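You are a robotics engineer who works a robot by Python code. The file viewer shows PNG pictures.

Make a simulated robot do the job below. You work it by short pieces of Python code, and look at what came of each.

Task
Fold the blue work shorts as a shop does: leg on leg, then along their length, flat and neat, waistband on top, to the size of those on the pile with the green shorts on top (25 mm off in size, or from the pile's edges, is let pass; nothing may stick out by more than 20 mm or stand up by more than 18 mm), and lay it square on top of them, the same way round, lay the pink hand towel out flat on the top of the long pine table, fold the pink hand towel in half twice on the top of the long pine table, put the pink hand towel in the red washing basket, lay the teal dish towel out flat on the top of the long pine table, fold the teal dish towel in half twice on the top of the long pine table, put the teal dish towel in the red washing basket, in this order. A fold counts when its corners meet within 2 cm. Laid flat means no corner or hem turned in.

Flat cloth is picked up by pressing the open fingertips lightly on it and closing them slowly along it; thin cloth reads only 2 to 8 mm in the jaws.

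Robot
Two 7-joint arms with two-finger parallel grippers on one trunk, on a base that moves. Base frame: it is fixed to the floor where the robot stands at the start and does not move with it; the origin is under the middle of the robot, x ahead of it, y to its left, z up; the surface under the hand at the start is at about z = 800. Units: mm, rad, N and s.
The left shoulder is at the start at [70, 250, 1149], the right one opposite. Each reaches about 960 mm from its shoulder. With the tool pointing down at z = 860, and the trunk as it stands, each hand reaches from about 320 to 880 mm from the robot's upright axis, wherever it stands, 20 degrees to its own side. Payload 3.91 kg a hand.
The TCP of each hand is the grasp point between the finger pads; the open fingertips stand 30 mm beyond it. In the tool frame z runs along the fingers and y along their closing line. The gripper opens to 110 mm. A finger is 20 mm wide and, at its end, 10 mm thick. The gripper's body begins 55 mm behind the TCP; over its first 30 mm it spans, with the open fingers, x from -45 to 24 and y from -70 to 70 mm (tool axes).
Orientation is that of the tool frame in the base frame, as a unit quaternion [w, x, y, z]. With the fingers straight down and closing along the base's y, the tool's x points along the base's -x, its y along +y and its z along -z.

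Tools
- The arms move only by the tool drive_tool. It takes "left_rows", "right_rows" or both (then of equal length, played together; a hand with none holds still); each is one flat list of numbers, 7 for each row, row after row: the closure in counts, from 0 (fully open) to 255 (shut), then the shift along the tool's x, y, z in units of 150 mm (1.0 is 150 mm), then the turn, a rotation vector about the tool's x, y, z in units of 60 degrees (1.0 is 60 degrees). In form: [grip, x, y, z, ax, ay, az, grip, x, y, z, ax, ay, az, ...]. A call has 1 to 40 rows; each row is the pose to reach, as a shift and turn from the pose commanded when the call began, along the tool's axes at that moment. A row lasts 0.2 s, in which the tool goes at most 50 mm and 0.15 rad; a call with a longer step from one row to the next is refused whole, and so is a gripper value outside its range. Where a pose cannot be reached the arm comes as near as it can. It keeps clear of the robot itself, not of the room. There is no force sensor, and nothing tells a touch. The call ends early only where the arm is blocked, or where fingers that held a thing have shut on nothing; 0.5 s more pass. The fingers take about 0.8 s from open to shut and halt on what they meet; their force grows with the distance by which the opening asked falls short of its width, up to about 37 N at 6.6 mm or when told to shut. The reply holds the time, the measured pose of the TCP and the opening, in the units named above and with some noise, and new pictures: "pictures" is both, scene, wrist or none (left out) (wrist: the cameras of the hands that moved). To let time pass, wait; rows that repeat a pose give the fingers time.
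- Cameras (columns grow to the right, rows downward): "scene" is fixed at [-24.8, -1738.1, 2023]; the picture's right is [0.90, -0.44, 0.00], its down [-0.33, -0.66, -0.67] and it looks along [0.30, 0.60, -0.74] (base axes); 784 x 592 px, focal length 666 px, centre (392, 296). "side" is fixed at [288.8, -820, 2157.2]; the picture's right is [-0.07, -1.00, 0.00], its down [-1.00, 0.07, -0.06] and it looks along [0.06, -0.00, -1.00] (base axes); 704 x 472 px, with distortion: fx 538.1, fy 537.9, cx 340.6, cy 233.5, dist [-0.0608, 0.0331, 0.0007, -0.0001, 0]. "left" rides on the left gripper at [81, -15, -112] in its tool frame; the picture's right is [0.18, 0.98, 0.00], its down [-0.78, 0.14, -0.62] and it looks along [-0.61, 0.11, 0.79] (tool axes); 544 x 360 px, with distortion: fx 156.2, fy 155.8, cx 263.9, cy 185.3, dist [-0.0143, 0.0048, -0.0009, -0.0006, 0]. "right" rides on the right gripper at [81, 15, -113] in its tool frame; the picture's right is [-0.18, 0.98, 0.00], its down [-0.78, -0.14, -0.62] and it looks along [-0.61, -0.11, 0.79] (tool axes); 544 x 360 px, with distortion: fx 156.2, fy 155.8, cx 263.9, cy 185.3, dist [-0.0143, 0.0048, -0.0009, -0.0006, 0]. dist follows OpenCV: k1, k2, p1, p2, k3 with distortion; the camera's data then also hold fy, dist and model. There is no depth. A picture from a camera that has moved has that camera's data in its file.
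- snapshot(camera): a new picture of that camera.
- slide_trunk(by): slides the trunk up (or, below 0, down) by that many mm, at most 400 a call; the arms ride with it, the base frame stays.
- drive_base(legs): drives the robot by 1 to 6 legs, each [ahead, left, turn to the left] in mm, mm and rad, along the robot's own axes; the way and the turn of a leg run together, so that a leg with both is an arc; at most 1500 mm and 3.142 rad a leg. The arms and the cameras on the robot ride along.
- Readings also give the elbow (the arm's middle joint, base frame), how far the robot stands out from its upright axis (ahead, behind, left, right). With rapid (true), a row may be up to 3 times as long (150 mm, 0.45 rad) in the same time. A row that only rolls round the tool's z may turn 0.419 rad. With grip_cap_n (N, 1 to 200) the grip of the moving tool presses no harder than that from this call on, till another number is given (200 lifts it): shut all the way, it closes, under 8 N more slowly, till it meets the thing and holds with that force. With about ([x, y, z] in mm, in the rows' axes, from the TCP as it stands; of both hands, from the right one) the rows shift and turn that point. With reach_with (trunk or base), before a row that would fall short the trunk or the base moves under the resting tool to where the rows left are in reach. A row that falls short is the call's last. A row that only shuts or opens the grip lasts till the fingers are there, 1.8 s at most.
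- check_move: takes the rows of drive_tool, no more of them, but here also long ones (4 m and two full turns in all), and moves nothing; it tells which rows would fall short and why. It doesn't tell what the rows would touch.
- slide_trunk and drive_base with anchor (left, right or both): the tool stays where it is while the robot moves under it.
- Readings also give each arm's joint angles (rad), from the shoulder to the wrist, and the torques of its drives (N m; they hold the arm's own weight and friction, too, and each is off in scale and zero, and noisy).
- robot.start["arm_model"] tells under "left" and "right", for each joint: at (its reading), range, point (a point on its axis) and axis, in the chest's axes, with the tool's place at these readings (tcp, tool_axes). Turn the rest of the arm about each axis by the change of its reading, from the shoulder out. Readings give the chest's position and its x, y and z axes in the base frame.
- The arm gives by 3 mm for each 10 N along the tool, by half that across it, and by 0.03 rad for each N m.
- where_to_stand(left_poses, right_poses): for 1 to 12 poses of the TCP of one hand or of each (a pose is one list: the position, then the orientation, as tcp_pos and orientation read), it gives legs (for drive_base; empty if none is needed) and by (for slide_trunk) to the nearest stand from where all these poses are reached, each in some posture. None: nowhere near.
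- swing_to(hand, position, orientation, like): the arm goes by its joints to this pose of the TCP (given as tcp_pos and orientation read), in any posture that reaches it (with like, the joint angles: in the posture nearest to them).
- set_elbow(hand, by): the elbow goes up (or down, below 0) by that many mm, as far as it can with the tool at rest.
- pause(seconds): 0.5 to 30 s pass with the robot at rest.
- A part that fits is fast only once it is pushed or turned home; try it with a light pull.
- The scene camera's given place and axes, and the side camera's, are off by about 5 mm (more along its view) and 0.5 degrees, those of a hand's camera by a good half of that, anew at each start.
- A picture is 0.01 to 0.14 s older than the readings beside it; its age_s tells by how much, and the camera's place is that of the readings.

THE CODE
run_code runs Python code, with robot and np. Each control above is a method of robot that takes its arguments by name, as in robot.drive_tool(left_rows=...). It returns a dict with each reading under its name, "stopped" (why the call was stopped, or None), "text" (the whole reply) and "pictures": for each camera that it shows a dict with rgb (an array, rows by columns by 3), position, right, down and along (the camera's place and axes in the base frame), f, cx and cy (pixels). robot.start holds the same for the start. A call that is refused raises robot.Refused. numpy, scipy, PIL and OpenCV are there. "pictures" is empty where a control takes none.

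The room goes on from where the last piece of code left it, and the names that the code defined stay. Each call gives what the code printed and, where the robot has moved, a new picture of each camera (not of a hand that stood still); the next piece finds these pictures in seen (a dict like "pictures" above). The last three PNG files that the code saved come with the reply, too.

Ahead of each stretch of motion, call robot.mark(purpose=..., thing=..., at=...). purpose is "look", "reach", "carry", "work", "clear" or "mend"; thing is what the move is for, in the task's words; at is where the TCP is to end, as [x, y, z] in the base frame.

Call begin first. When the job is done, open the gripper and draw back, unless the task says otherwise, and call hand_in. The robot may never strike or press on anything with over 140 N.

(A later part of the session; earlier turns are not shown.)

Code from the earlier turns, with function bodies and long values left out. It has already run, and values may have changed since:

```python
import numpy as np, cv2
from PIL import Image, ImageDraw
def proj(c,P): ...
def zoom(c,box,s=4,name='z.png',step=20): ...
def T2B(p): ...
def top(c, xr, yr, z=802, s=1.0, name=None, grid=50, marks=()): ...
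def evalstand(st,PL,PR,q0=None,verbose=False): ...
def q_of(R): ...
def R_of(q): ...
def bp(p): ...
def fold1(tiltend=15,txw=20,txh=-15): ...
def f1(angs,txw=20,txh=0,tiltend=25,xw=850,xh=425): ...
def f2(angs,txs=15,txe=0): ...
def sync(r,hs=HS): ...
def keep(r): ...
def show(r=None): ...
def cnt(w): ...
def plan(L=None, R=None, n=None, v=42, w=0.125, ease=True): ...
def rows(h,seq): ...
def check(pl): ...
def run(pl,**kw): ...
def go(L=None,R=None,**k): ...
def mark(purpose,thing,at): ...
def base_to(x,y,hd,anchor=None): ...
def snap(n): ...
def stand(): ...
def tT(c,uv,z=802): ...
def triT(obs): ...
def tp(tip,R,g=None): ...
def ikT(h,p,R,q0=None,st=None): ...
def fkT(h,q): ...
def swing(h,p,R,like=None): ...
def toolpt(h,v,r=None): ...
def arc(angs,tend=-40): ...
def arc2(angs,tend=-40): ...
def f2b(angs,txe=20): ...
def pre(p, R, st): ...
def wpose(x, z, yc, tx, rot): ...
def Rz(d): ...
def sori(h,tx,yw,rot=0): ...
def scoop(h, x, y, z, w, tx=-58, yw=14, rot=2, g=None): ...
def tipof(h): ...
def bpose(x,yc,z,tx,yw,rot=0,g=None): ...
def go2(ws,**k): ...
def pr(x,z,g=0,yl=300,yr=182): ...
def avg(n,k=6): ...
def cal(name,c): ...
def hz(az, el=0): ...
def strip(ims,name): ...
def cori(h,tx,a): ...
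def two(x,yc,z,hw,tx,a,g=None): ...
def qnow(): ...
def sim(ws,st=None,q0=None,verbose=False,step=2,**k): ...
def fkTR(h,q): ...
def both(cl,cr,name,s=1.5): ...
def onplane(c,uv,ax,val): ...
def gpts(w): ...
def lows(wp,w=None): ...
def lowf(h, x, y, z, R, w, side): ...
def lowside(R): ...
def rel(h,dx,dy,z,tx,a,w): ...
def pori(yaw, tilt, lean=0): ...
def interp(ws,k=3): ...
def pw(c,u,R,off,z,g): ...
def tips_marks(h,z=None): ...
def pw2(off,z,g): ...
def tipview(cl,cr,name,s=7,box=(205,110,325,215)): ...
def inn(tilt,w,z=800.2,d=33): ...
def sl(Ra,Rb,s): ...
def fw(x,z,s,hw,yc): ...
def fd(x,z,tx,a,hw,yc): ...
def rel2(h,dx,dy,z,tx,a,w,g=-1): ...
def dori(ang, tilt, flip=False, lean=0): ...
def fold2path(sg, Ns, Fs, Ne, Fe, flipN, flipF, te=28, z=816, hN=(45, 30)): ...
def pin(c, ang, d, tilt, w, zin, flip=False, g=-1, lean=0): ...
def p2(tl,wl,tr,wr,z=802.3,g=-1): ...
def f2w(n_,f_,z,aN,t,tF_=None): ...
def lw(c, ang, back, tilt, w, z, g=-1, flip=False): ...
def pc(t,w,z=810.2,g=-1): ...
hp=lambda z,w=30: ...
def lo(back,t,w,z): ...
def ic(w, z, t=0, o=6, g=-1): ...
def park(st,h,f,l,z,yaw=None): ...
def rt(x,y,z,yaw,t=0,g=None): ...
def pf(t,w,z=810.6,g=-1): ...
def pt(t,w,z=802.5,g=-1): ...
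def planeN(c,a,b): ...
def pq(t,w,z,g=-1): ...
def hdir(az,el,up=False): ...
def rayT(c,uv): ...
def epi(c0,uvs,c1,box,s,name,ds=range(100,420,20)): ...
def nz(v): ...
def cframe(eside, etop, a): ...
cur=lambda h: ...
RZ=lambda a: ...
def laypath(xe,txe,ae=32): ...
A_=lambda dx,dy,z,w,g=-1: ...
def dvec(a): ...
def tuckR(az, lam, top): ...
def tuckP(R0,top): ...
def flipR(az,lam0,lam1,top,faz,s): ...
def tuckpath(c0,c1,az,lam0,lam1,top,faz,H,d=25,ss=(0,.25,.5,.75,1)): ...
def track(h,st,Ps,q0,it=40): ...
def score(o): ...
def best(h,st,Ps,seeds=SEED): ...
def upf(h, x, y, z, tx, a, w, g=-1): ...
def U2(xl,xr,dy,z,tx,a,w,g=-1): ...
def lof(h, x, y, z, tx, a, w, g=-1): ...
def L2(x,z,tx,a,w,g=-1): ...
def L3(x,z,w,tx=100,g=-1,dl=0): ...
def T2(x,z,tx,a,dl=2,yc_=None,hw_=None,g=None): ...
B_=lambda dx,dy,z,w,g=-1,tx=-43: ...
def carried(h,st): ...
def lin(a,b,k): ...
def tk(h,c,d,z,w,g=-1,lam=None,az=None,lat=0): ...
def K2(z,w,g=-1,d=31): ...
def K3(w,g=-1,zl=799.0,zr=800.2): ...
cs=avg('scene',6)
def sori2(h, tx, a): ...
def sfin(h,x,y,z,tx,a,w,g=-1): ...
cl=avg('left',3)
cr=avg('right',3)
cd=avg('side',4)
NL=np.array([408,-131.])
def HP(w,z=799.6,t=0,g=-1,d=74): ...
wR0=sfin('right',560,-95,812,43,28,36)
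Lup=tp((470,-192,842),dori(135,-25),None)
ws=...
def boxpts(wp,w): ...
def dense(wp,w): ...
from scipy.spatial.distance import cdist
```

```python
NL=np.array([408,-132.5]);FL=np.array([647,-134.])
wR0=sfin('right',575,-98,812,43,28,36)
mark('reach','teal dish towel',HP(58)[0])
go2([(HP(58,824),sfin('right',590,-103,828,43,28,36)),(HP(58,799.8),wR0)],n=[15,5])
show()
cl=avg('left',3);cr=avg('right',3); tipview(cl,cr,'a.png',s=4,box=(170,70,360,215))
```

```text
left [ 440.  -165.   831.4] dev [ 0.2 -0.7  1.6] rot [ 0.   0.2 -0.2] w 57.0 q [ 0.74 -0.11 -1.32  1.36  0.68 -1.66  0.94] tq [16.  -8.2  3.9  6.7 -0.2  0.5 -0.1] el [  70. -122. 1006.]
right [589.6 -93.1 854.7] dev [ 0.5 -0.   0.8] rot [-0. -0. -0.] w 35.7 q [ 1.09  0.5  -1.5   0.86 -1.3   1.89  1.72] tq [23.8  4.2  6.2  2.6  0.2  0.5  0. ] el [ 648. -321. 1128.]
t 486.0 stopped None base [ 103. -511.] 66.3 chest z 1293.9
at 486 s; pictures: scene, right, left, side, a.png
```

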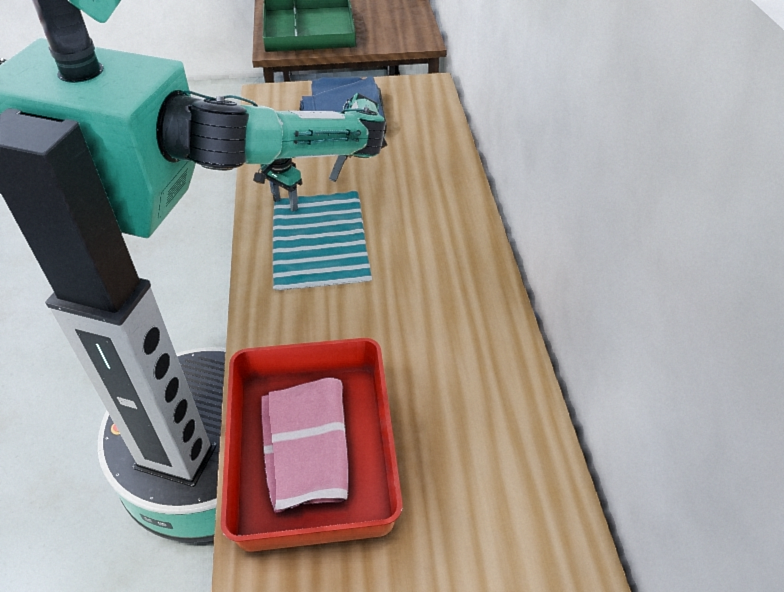

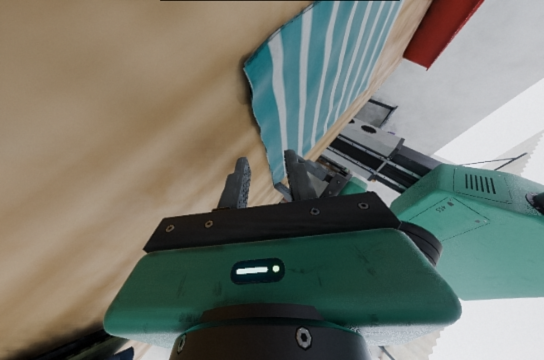

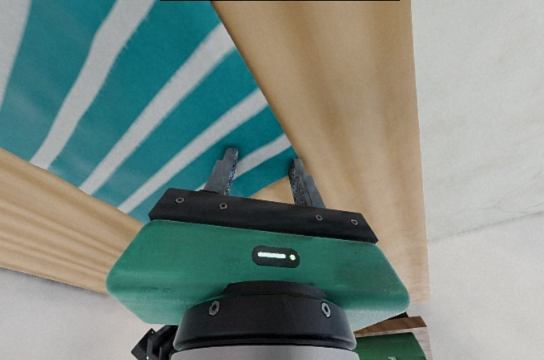

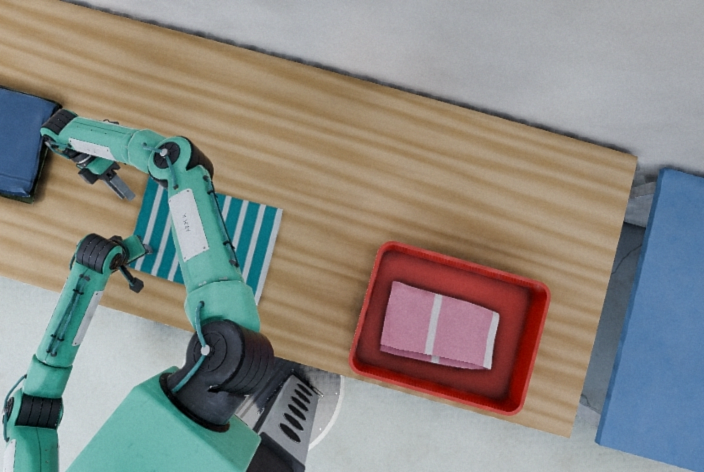

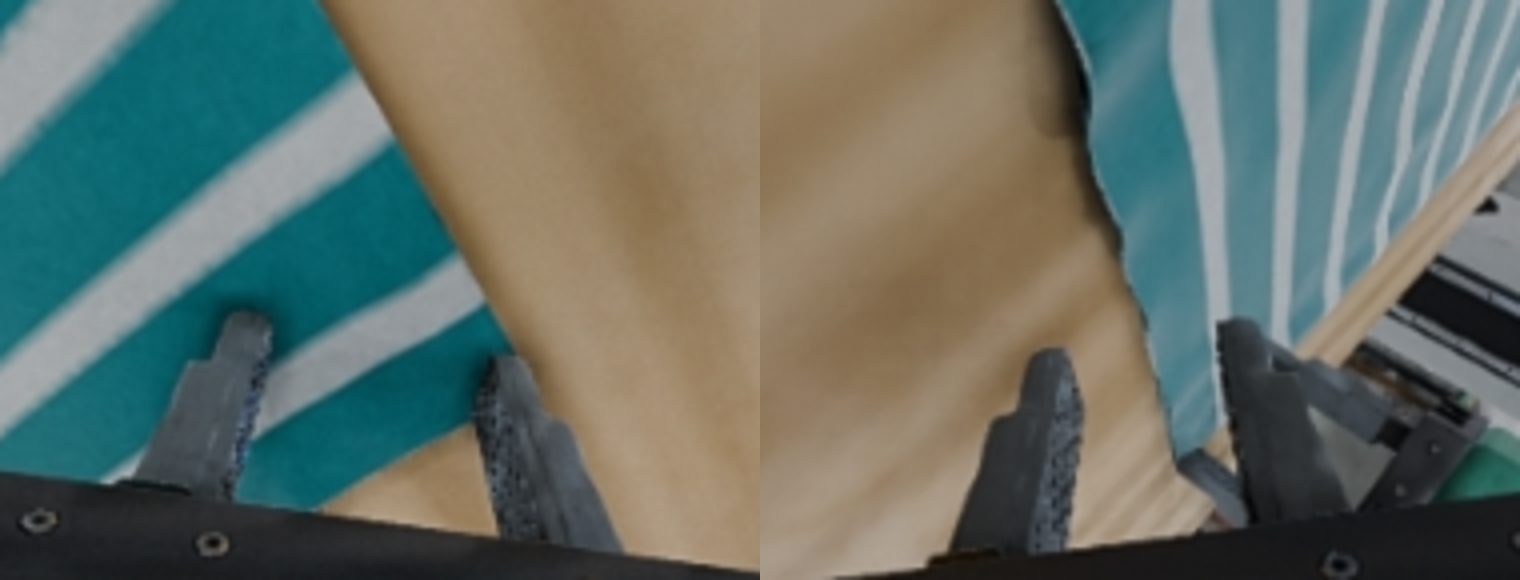

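```python
mark('work','teal dish towel',HP(10)[0])
go(L=[HP(w,799.8) for w in(53,49,45,41,37,33,29)],n=[1]*7)
show()
cl=avg('left',3);cr=avg('right',3);cs=avg('scene',3)
zoom(cl,(190,100,330,215),6,'s0.png'); zoom(cr,(240,110,340,210),7,'s1.png'); strip([Image.open(f's{i}.png') for i in(0,1)],'a.png')
zoom(cs,(255,165,345,235),10,'b.png'); Image.open('a.png').save('aa.png')
```

```text
left [ 450.1 -174.4  831.2] dev [0.  0.2 1.4] rot [0.  0.2 0.1] w 27.6 q [ 0.74 -0.14 -1.32  1.33  0.68 -1.66  0.96] tq [ 15.2 -10.    3.8   7.2  -0.3   0.6  -0. ] el [  80. -129. 1007.]
right [588.8 -92.8 854.2] dev [-0.2  0.3  0.3] rot [-0. -0. -0.] w 35.7 q [ 1.09  0.5  -1.5   0.86 -1.3   1.89  1.72] tq [24.6  4.5  7.2  3.1  0.4  0.6  0. ] el [ 648. -321. 1127.]
t 488.0 stopped None base [ 103. -511.] 66.3 chest z 1293.8
at 488 s; pictures: scene, left, side, a.png, b.png, aa.png
```

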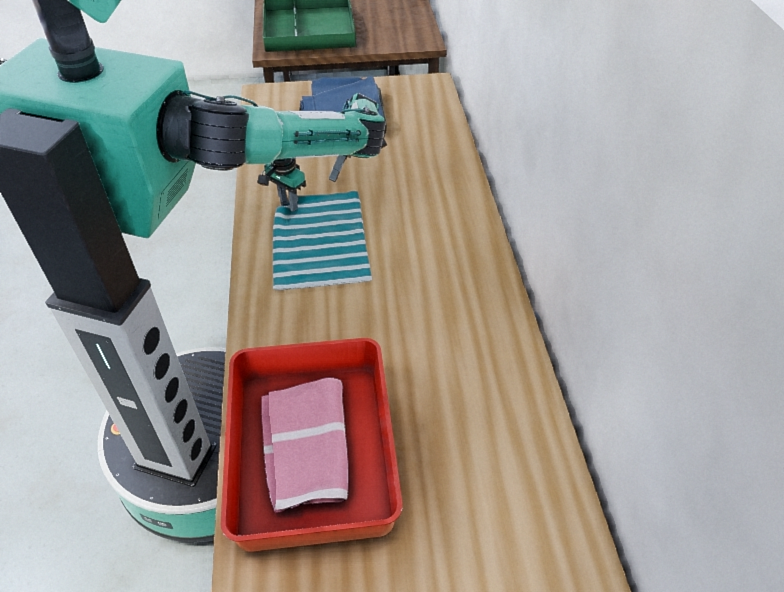

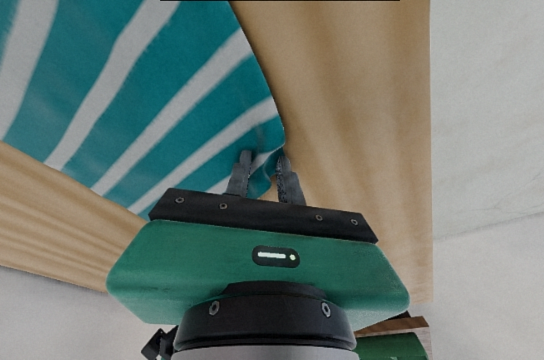

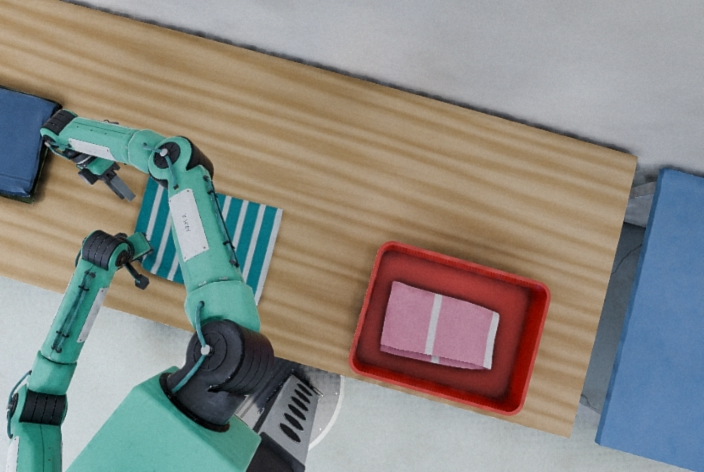

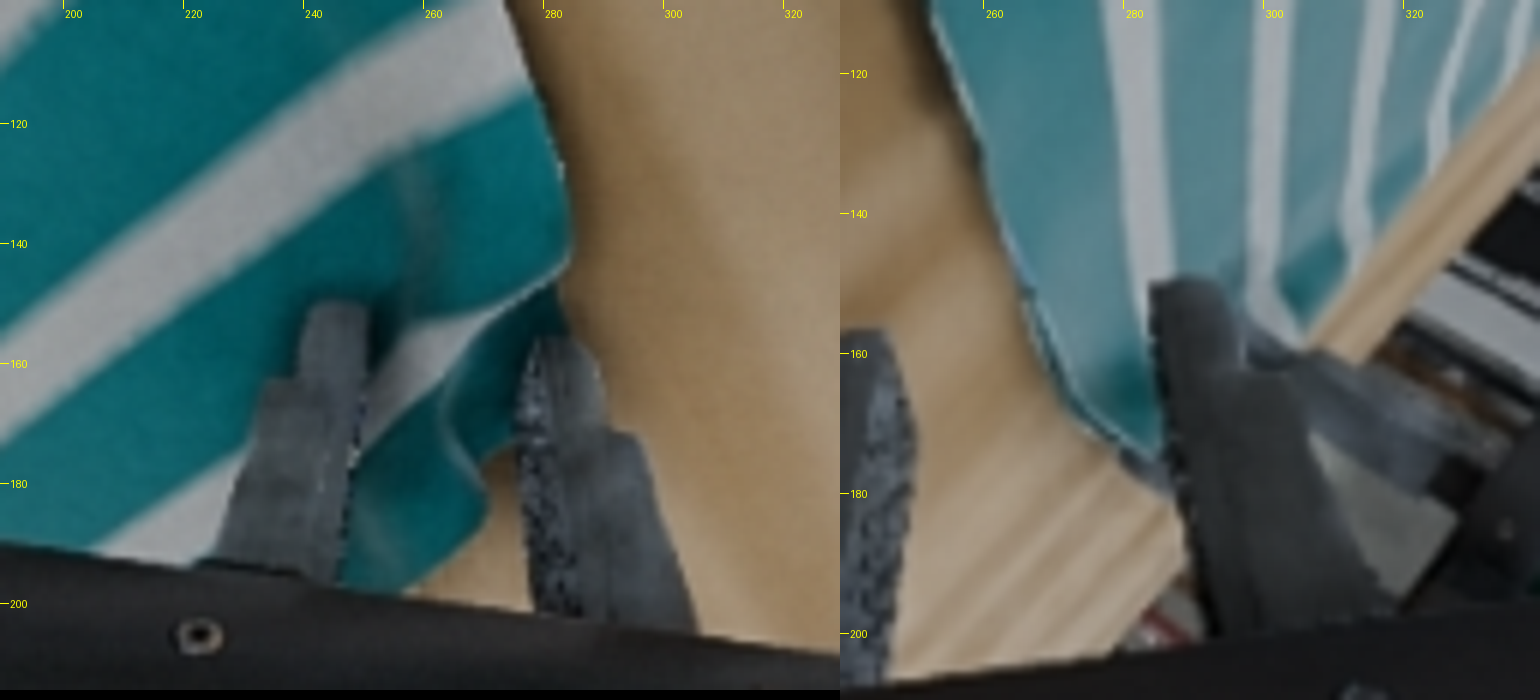

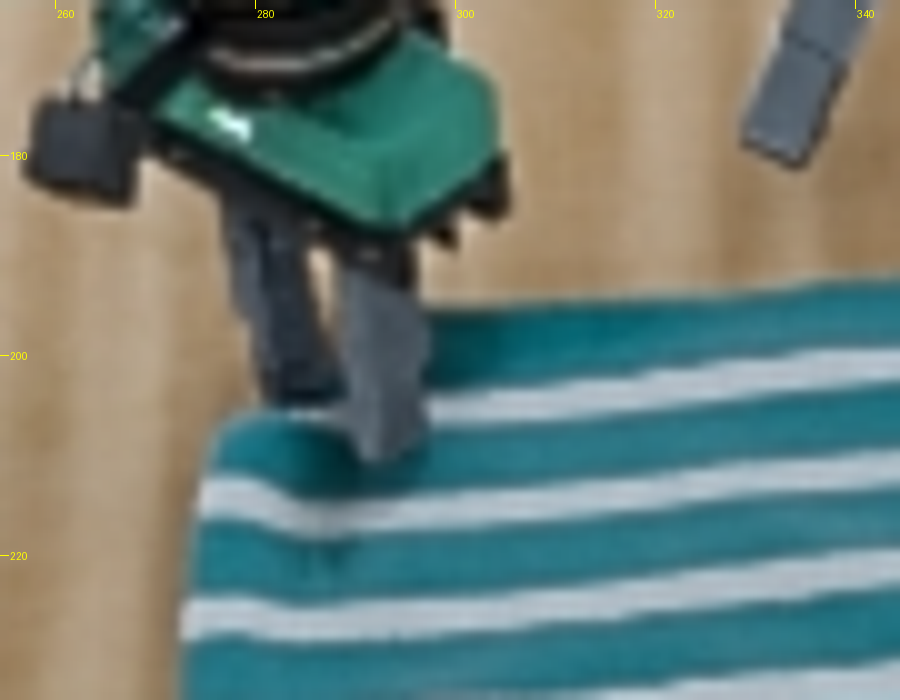

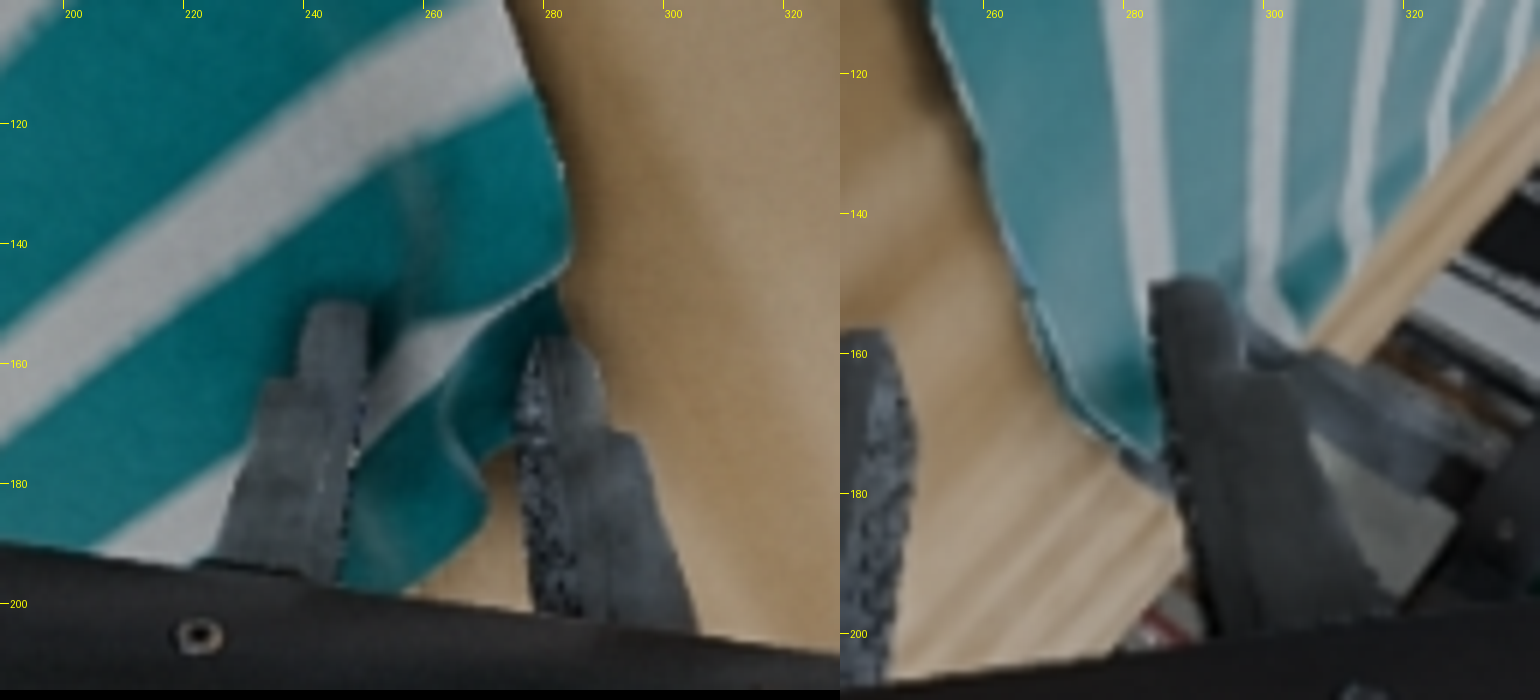

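```python
go(L=[HP(24,800.2),HP(19,800.6),HP(14,801)],n=[1,1,1])
go(L=[HP(5,801.5,g=0)],n=2,grip_cap_n=7); show()
Lup=tp((467,-192,846),dori(135,-25),None)
go(L=[Lup],n=7); show()
cl=avg('left',3);cr=avg('right',3);cs=avg('scene',3);cd=avg('side',3)
zoom(cl,(190,100,330,215),6,'s0.png'); zoom(cr,(220,40,360,210),5,'s1.png'); strip([Image.open(f's{i}.png') for i in(0,1)],'a.png')
zoom(cs,(255,160,375,240),9,'b.png'); Image.open('a.png').save('aa.png')
```

```text
left [ 458.9 -183.2  832.6] dev [ 0.3 -0.1  1.1] rot [-0.2  0.1  0.1] w 3.5 q [ 0.74 -0.17 -1.32  1.31  0.67 -1.66  0.96] tq [16.5 -9.6  4.1  8.  -0.4  0.2 -0. ] el [  90. -135. 1008.]
right [588.9 -92.9 854.2] dev [-0.2  0.2  0.3] rot [-0. -0. -0.] w 35.7 q [ 1.09  0.5  -1.5   0.86 -1.3   1.89  1.72] tq [24.5  4.   7.   2.5  0.3  0.5  0.1] el [ 648. -321. 1127.]
t 490.2 stopped None base [ 103. -511.] 66.3 chest z 1293.8
left [ 457.8 -183.4  873.8] dev [-0.2 -0.4  0.6] rot [-0.1 -0.   0.2] w 3.1 q [ 0.64 -0.04 -1.12  1.5   0.86 -1.48  0.83] tq [16.3 -9.2  3.6  8.  -0.2  0.7 -0.1] el [  34. -132.  980.]
right [589.  -92.8 854.1] dev [-0.1  0.3  0.2] rot [-0. -0. -0.] w 35.7 q [ 1.09  0.5  -1.5   0.86 -1.3   1.89  1.72] tq [24.3  4.6  6.3  2.3  0.3  0.6  0. ] el [ 648. -321. 1127.]
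t 492.0 stopped None base [ 103. -511.] 66.3 chest z 1293.8
at 492 s; pictures: scene, left, side, a.png, b.png, aa.png
```

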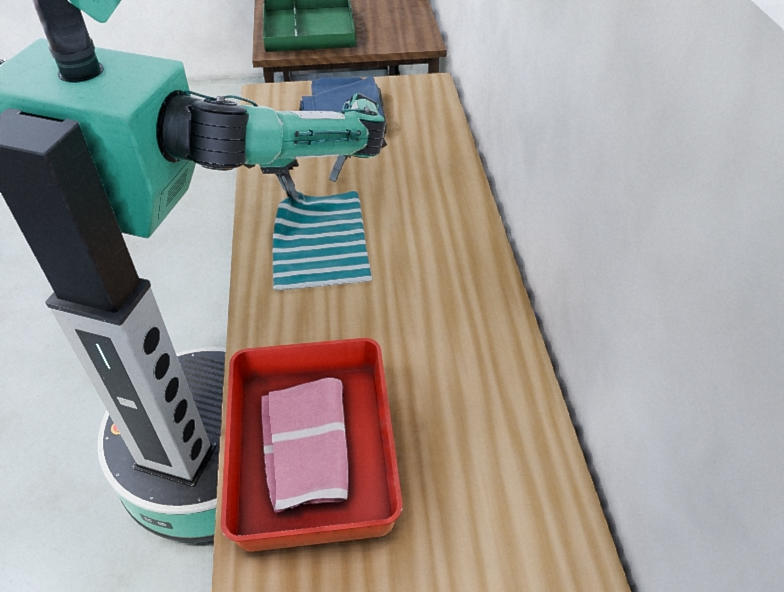

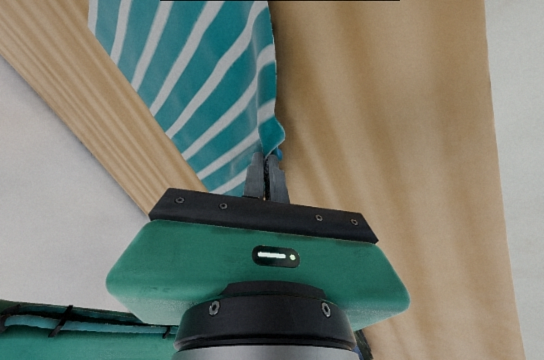

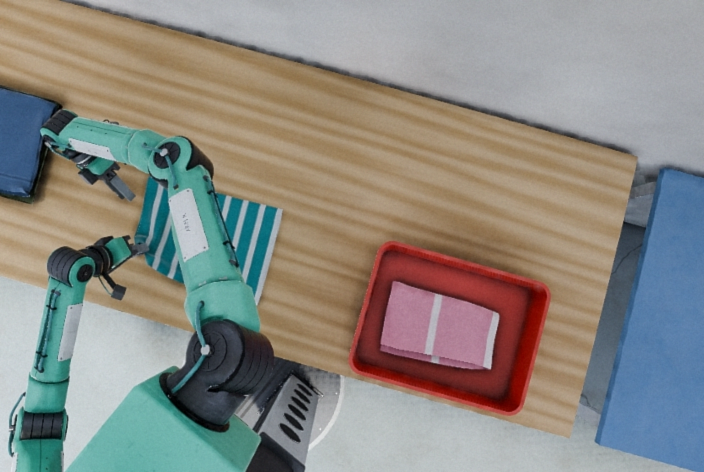

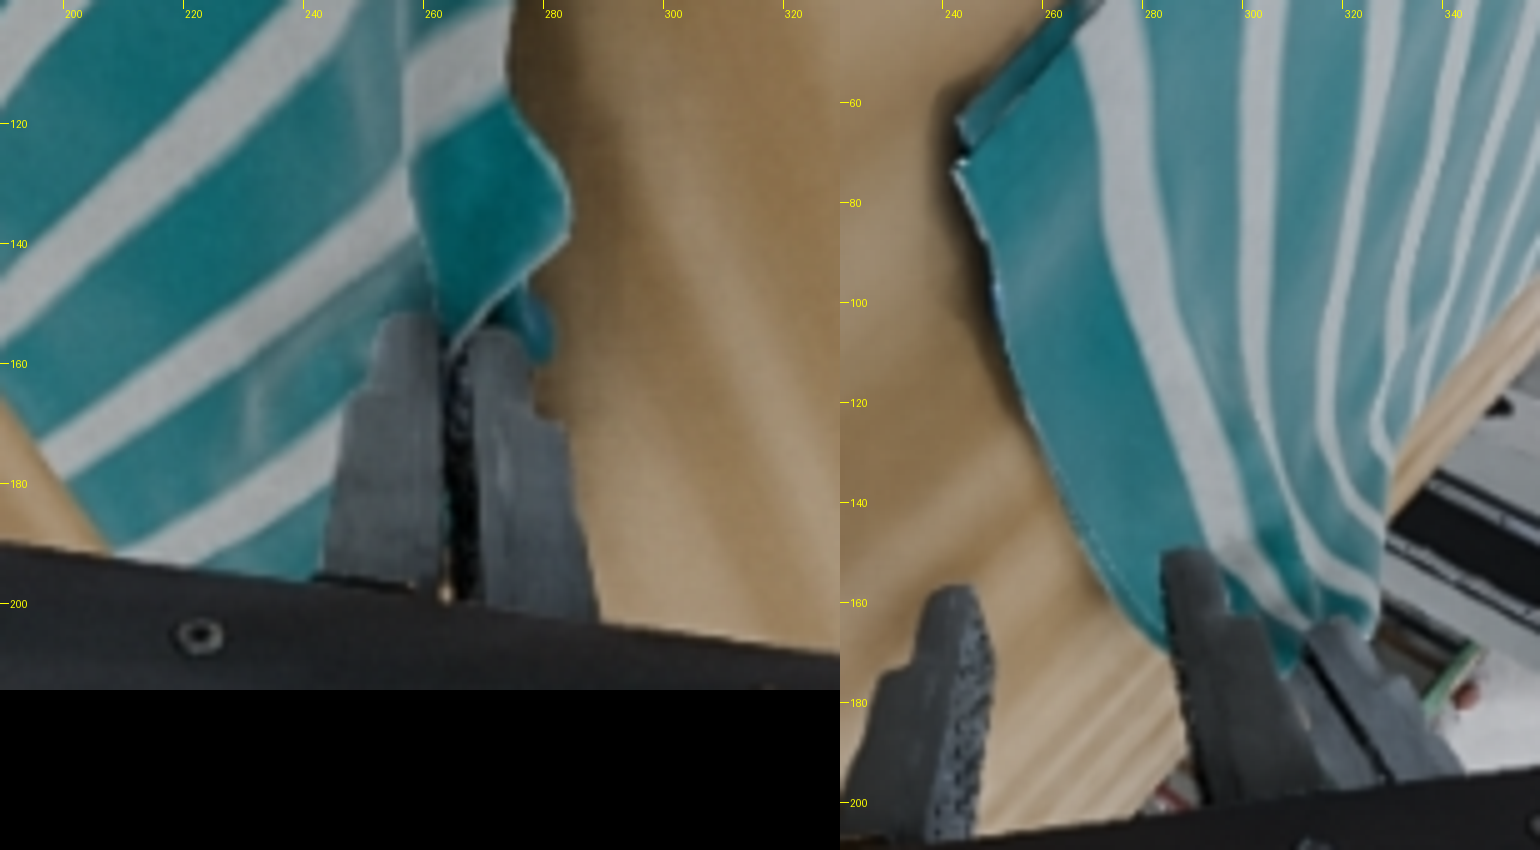

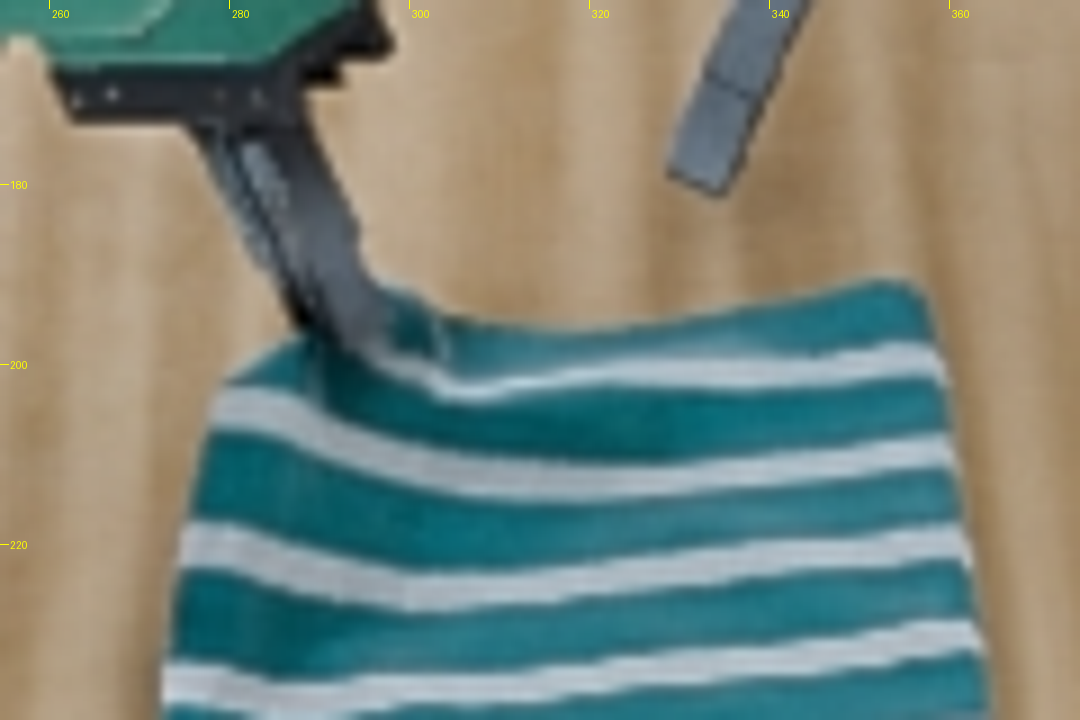

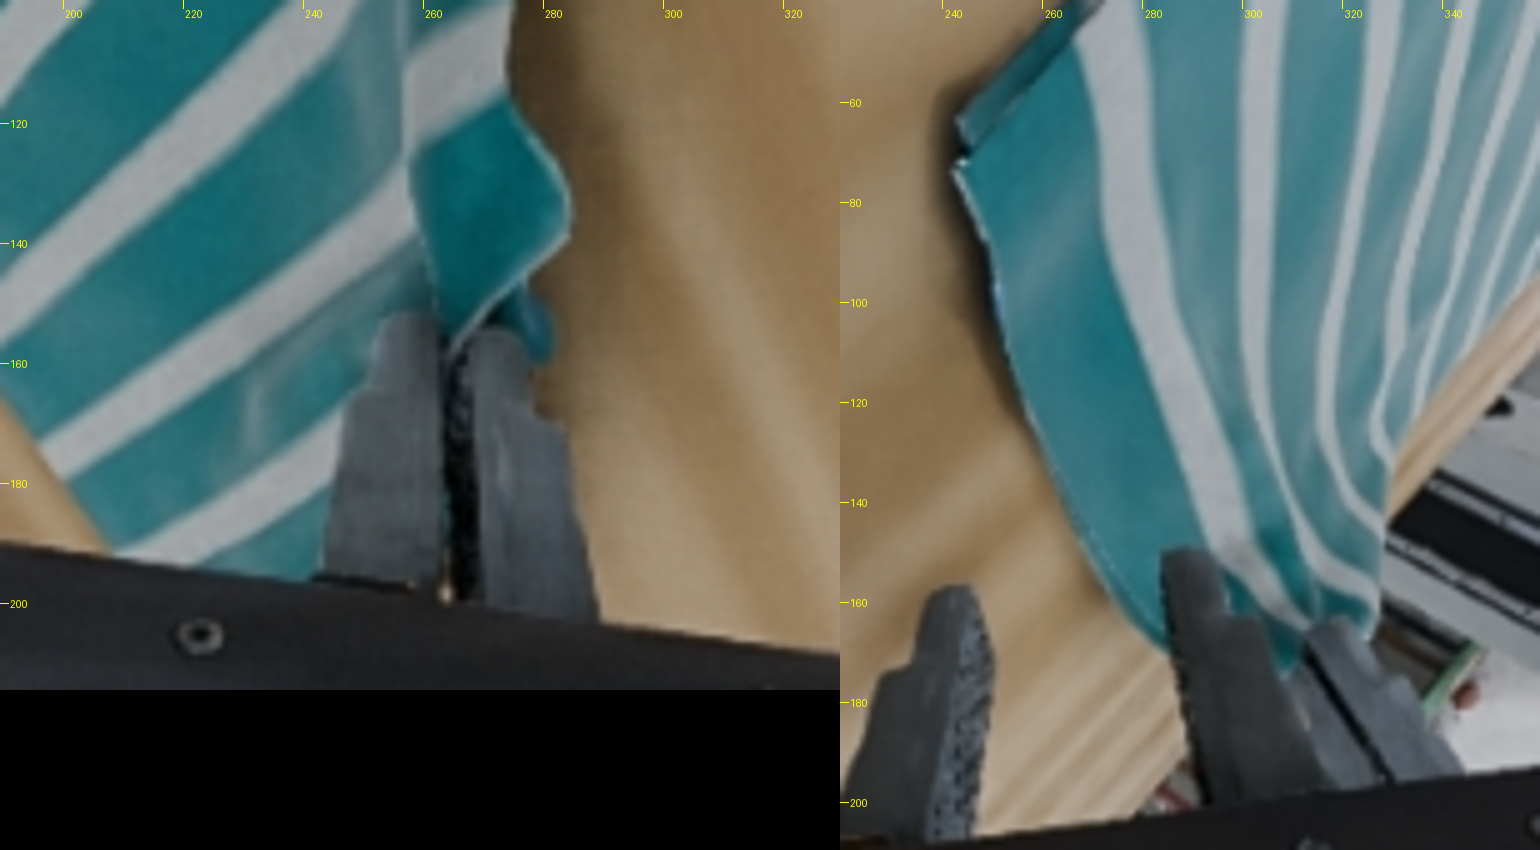

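```python
cr=avg('right',6)
zoom(cr,(225,0,325,110),9,'a.png',step=10)
print('lower',tT(cr,(243,64),800.7),'top',tT(cr,(242,73.5),802.5),tT(cr,(242,73.5),806))
print('far edge lower',tT(cr,(266,41),800.7),'top',tT(cr,(266,45),802))
sc=np.array([(355,190.7),(345,192.3),(335,194.5),(325,195.8),(315,196),(305,195),(301,192.5),(297,191)])
S=np.concatenate([np.linspace(a,b,12) for a,b in zip(sc[:-1],sc[1:])])
for uv in[(247,90),(252,107),(258,123),(264,139),(270,152),(277,163),(284,170)]:
    rs=[triT([(cr,uv),(cs,tuple(s))]) for s in S]; e=[np.abs(np.concatenate(r[1])).sum() for r in rs]; i=int(np.argmin(e)); print(uv,rs[i][0],round(e[i],1),np.round(tT(cr,uv,801)))
top(cd,(370,700),(-330,-60),z=802,s=3,name='b.png')
```

```text
lower [ 647.0179164  -137.65356094  800.7       ] top [ 643.13596457 -133.1934943   802.5       ] [ 645.49398699 -130.71576153  806.        ]
far edge lower [ 649.50920289 -164.37625149  800.7       ] top [ 647.9936493  -162.57842664  802.        ]
(247, 90) [ 629.2 -133.7  802.5] 0.7 [ 628. -135.  801.]
(252, 107) [ 610.7 -134.9  801.3] 0.7 [ 611. -135.  801.]
(258, 123) [ 588.8 -137.8  800.5] 0.7 [ 589. -137.  801.]
(264, 139) [ 557.7 -141.1  799.9] 0.4 [ 560. -140.  801.]
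(270, 152) [ 531.5 -143.2  803.8] 0.6 [ 526. -145.  801.]
(277, 163) [ 503.9 -146.3  811.3] 0.2 [ 482. -156.  801.]
(284, 170) [ 490.5 -148.6  822.6] 0.2 [ 434. -171.  801.]
at 492 s; pictures: a.png, b.png
```

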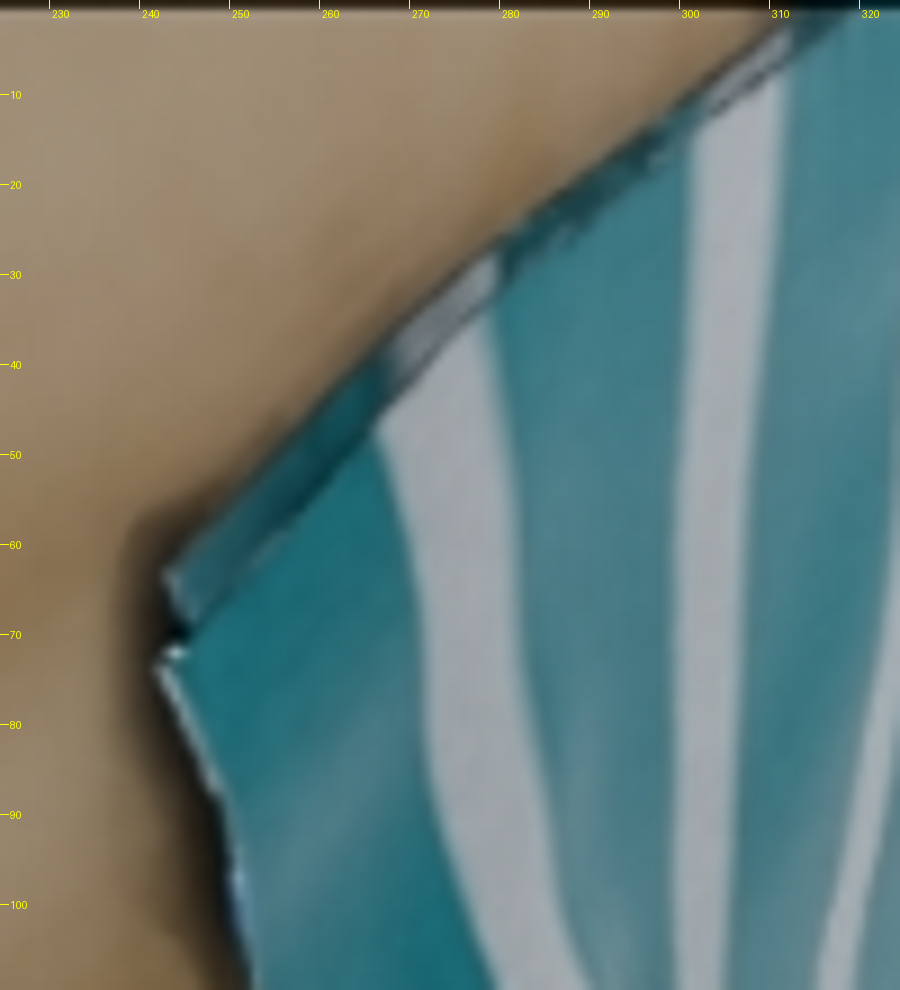

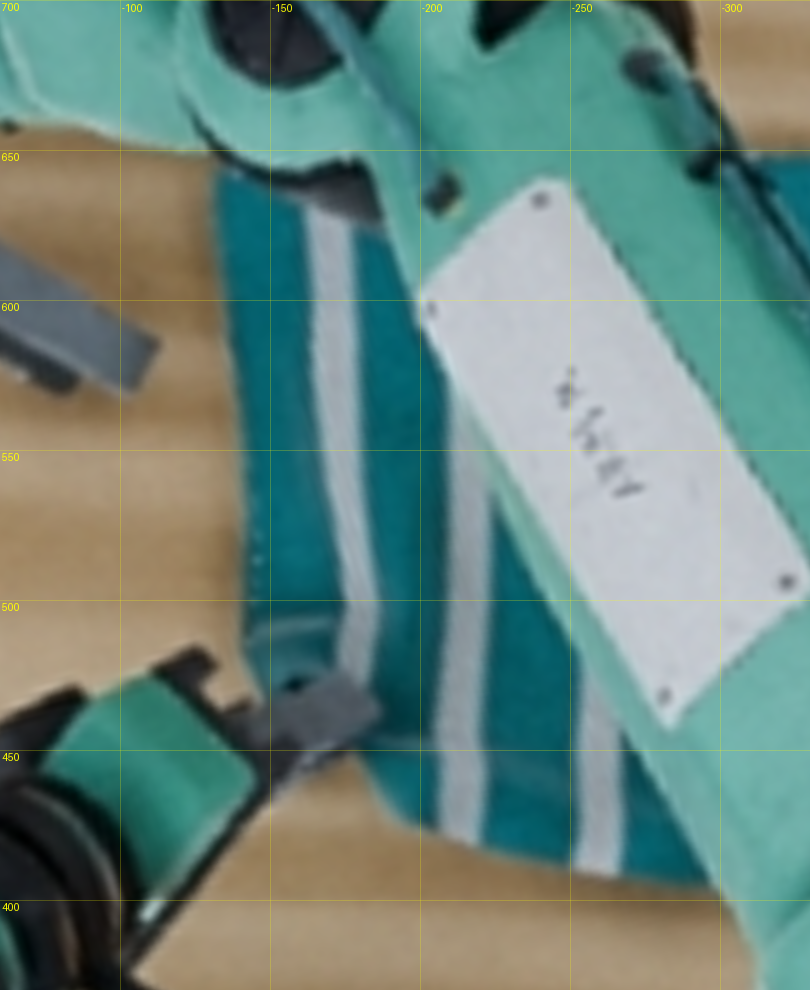

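```python
Lup=tp((476,-188,876),dori(135,-25,lean=26),None); print(np.round(Lup[1].T,2))
go2([(Lup,sfin('right',560,-104,806,43,24,34))],n=7); show()
cl=avg('left',3);cr=avg('right',4);cs=avg('scene',4);cd=avg('side',3)
zoom(cr,(220,40,360,210),6,'a.png',step=10)
zoom(cs,(275,160,375,220),11,'b.png',step=10)
top(cd,(370,700),(-330,-60),z=802,s=3,name='c.png')
```

```text
[[-0.5  -0.77 -0.4 ]
 [-0.64  0.64 -0.42]
 [ 0.58  0.04 -0.81]]
left [ 458.5 -189.6  901.2] dev [-0.1 -0.3  0.8] rot [-0.1 -0.2  0.1] w 3.1 q [ 0.55  0.04 -1.21  1.76  0.4  -1.29  1.07] tq [14.6 -8.   3.7  8.7 -0.7  1.  -0.1] el [  -7. -146.  957.]
right [572.3 -97.5 848. ] dev [0.1 0.2 0.6] rot [ 0.   0.2 -0.2] w 35.7 q [ 1.08  0.5  -1.52  0.94 -1.33  1.86  1.77] tq [24.6  4.   7.   2.4  0.2  0.5  0. ] el [ 649. -322. 1126.]
t 494.1 stopped None base [ 103. -511.] 66.3 chest z 1293.4
at 494 s; pictures: scene, right, left, side, a.png, b.png, c.png
```

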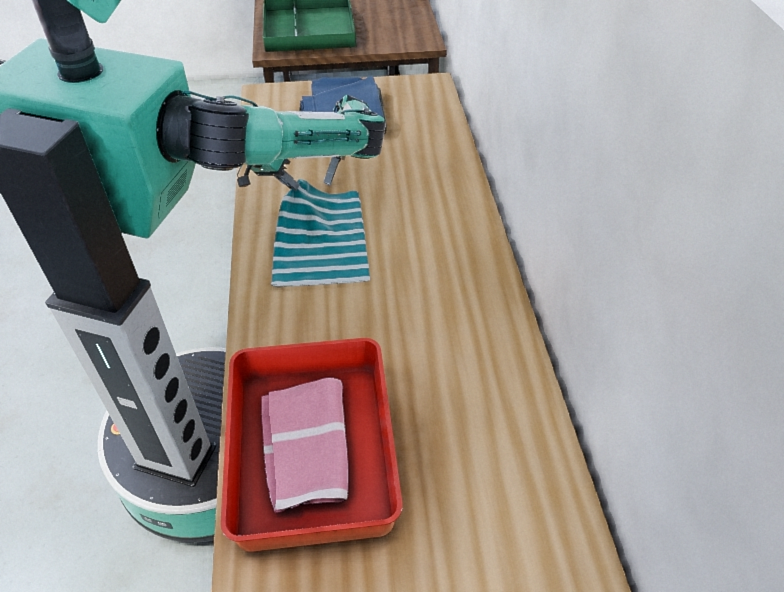

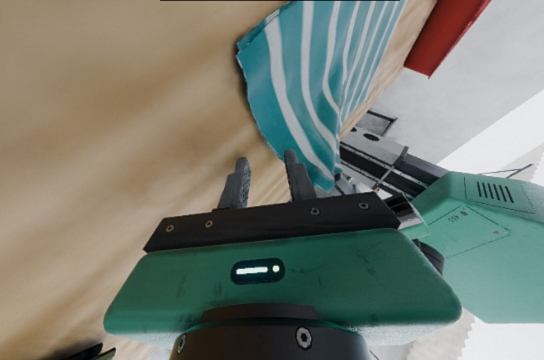

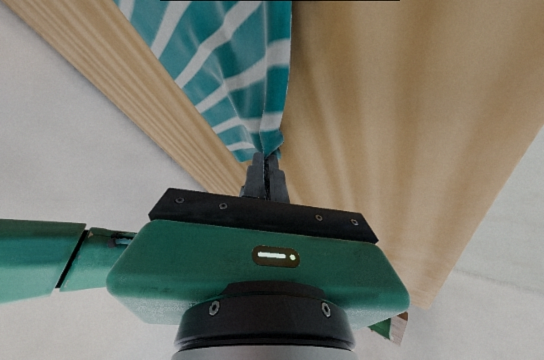

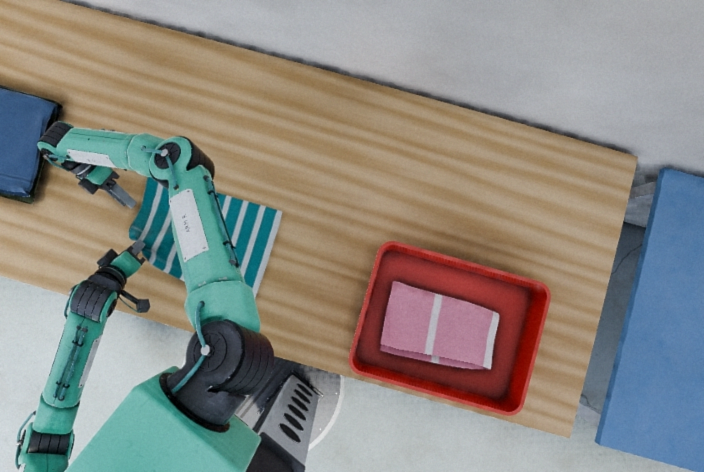

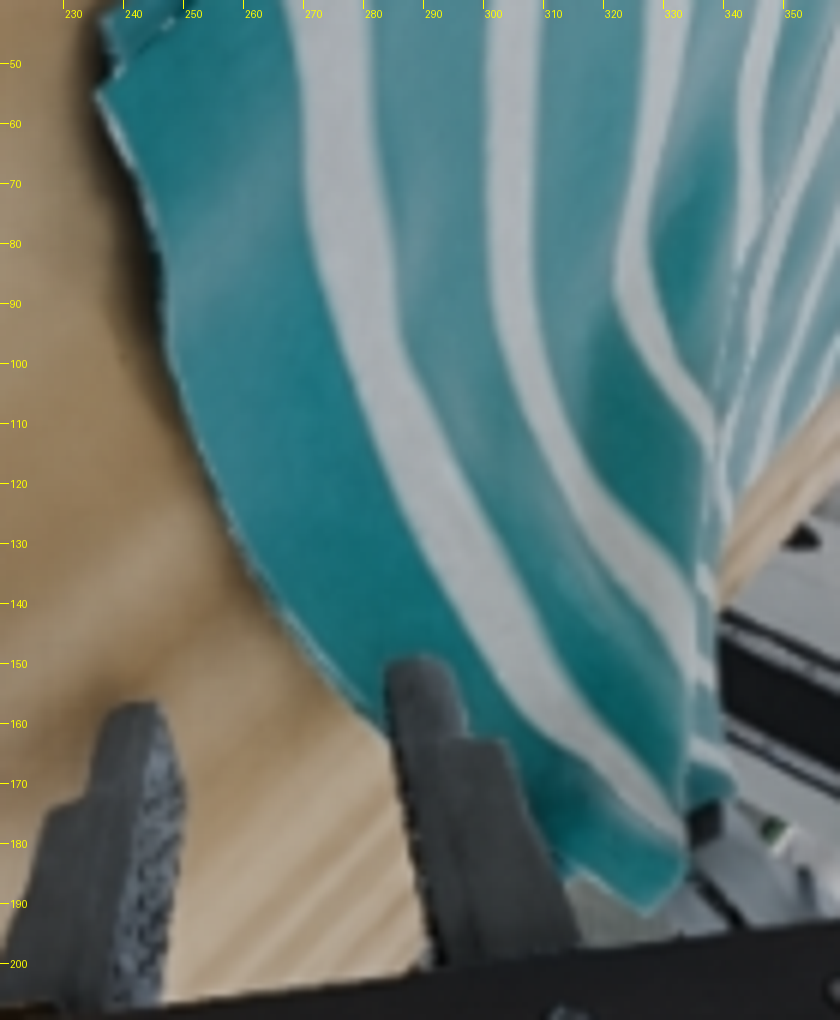

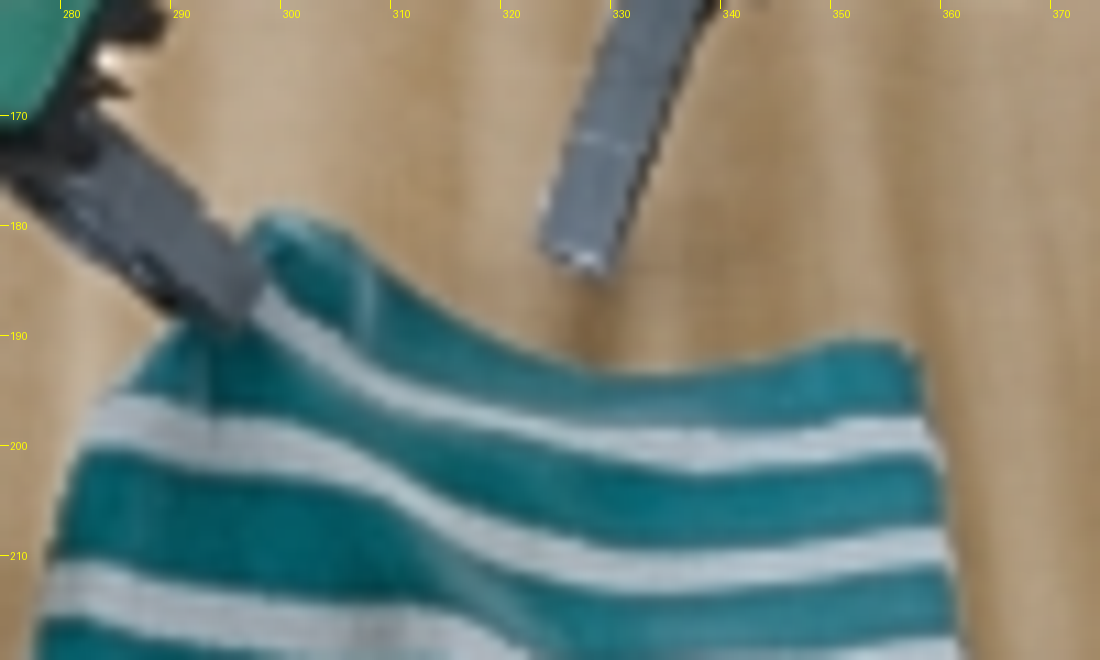

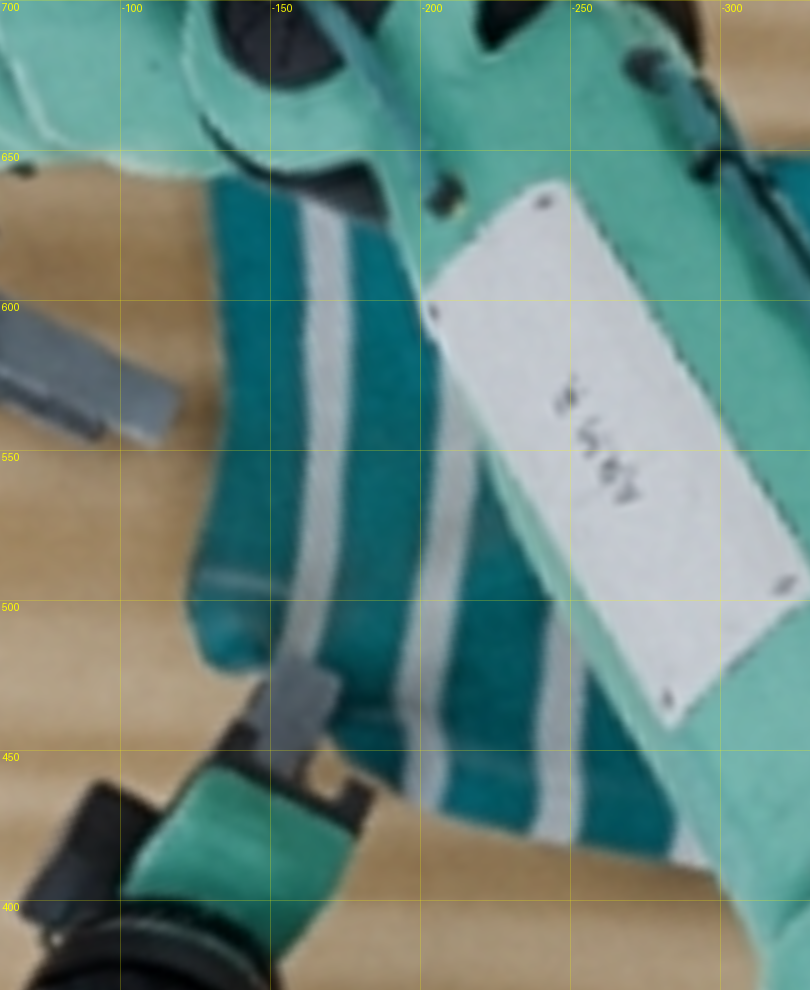

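```python
sc=np.array([(356,190.3),(350,190.5),(345,192),(338,193.3),(331,193.8),(325,192.7),(320,190.5),(315,187.5),(310,184),(306,180.8),(300,178.5)])
S=np.concatenate([np.linspace(a,b,12) for a,b in zip(sc[:-1],sc[1:])])
E=[]
for uv in[(236,55),(246,82),(248,102),(255,122),(262,137),(270,149),(277,157),(283,163),(300,175),(316,185),(327,191)]:
    rs=[triT([(cr,uv),(cs,tuple(s))]) for s in S]; e=[np.abs(np.concatenate(r[1])).sum() for r in rs]; i=int(np.argmin(e)); print(uv,rs[i][0],round(e[i],1),np.round(proj(cd,T2B(rs[i][0][None]))[0]), np.round(tT(cd,proj(cd,T2B(rs[i][0][None]))[0],802))); E.append(rs[i][0])
print('lower',tT(cr,(236.5,43),800.7),'top',tT(cr,(235.5,55),802.5))
```

```text
(236, 55) [ 645.1 -131.4  803.4] 0.2 [148. 175.] [ 645. -131.  802.]
(246, 82) [ 627.7 -132.5  805.3] 0.4 [147. 181.] [ 628. -131.  802.]
(248, 102) [ 609.4 -132.5  800.7] 0.1 [145. 189.] [ 609. -133.  802.]
(255, 122) [ 585.6 -134.7  800.1] 0.4 [143. 198.] [ 586. -135.  802.]
(262, 137) [ 566.3 -136.1  803.8] 0.5 [141. 205.] [ 566. -135.  802.]
(270, 149) [ 549.7 -137.2  812. ] 0.4 [138. 211.] [ 550. -133.  802.]
(277, 157) [ 539.8 -138.5  820.5] 0.0 [137. 214.] [ 540. -131.  802.]
(283, 163) [ 532.5 -139.8  828.3] 0.1 [135. 217.] [ 532. -129.  802.]
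(300, 175) [ 516.4 -146.1  850. ] 0.2 [132. 223.] [ 515. -127.  802.]
(316, 185) [ 502.2 -153.5  870.7] 0.1 [130. 229.] [ 500. -126.  802.]
(327, 191) [ 490.9 -161.   884.3] 1.4 [129. 234.] [ 488. -128.  802.]
lower [ 649.1851333  -136.20867186  800.7       ] top [ 644.73755126 -131.64162712  802.5       ]
at 494 s; pictures: none, as the robot has not moved
```

```python
wsR=[sfin('right',532,-112,802,60,16,76),sfin('right',524,-135,801.3,64,14,84),sfin('right',524,-166,801.3,64,14,84)]
Lh=cur('left')
for b in wsR: print(lows(b),round(cdist(dense(Lh,4),dense(b,b[2])).min()),np.round(b[0]+b[1]@np.array([0,-lowside(b[1])*b[2]/2,30])))
print(sim([(Lh,b) for b in wsR],verbose=True,step=3))
```

```text
[802.0, 820.1, 857.5] 48 [ 532. -150.  878.]
[801.3, 818.0, 857.1] 31 [ 524. -172.  887.]
[801.3, 818.0, 857.1] 27 [ 524. -203.  887.]
 l e0 [ 0.68  0.07 -1.32  1.73  0.48 -1.22  1.18] el[  -5. -111.  986.] r e0 [ 1.23  0.31 -1.98  0.75 -1.05  1.96  1.74] el[ 597. -260. 1157.] 109
 l e0 [ 0.68  0.07 -1.32  1.73  0.48 -1.22  1.18] el[  -5. -110.  986.] r e0 [ 1.26  0.4  -2.07  1.   -1.    1.93  1.87] el[ 626. -280. 1171.] 77
(0, 77, np.float64(0.05), 173)
at 494 s; pictures: none, as the robot has not moved
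```

```python
wsR=[sfin('right',534,-112,802.5,57,16,72),sfin('right',526,-135,801.3,60,14,78),sfin('right',526,-166,801.3,60,14,78)]
mark('reach','teal dish towel',sfin('right',631,-160,801.3,45,24,20)[0])
pl=plan(R=wsR+[sfin('right',631,-162,801.3,58,18,70)],n=[5,2,4,8]); r=robot.check_move(right_rows=rows('right',pl['right'])); print(r['text'])
if 'every row' in r['text']:
    go(R=wsR,n=[5,2,5]); show()
    cr=avg('right',4);cs=avg('scene',4);cd=avg('side',3)
    zoom(cr,(180,20,360,210),5,'a.png',step=10)
    zoom(cs,(275,160,375,220),11,'b.png',step=10)
```

```text
every row is in reach
left [ 458.8 -189.8  901.2] dev [ 0.1 -0.5  0.8] rot [-0.1 -0.2  0.1] w 3.1 q [ 0.56  0.04 -1.21  1.76  0.4  -1.29  1.07] tq [14.2 -7.2  3.8  9.  -0.6  0.9 -0. ] el [  -6. -146.  956.]
right [ 533.1 -160.1  860. ] dev [-0.2  0.2  0.5] rot [-0.  -0.2  0.1] w 78.0 q [ 1.25  0.47 -1.99  1.13 -1.07  1.88  1.93] tq [23.8  2.   7.2  0.6  0.3  0.8  0.1] el [ 650. -295. 1172.]
t 497.0 stopped None base [ 103. -511.] 66.3 chest z 1292.2
at 497 s; pictures: scene, right, side, a.png, b.png
```

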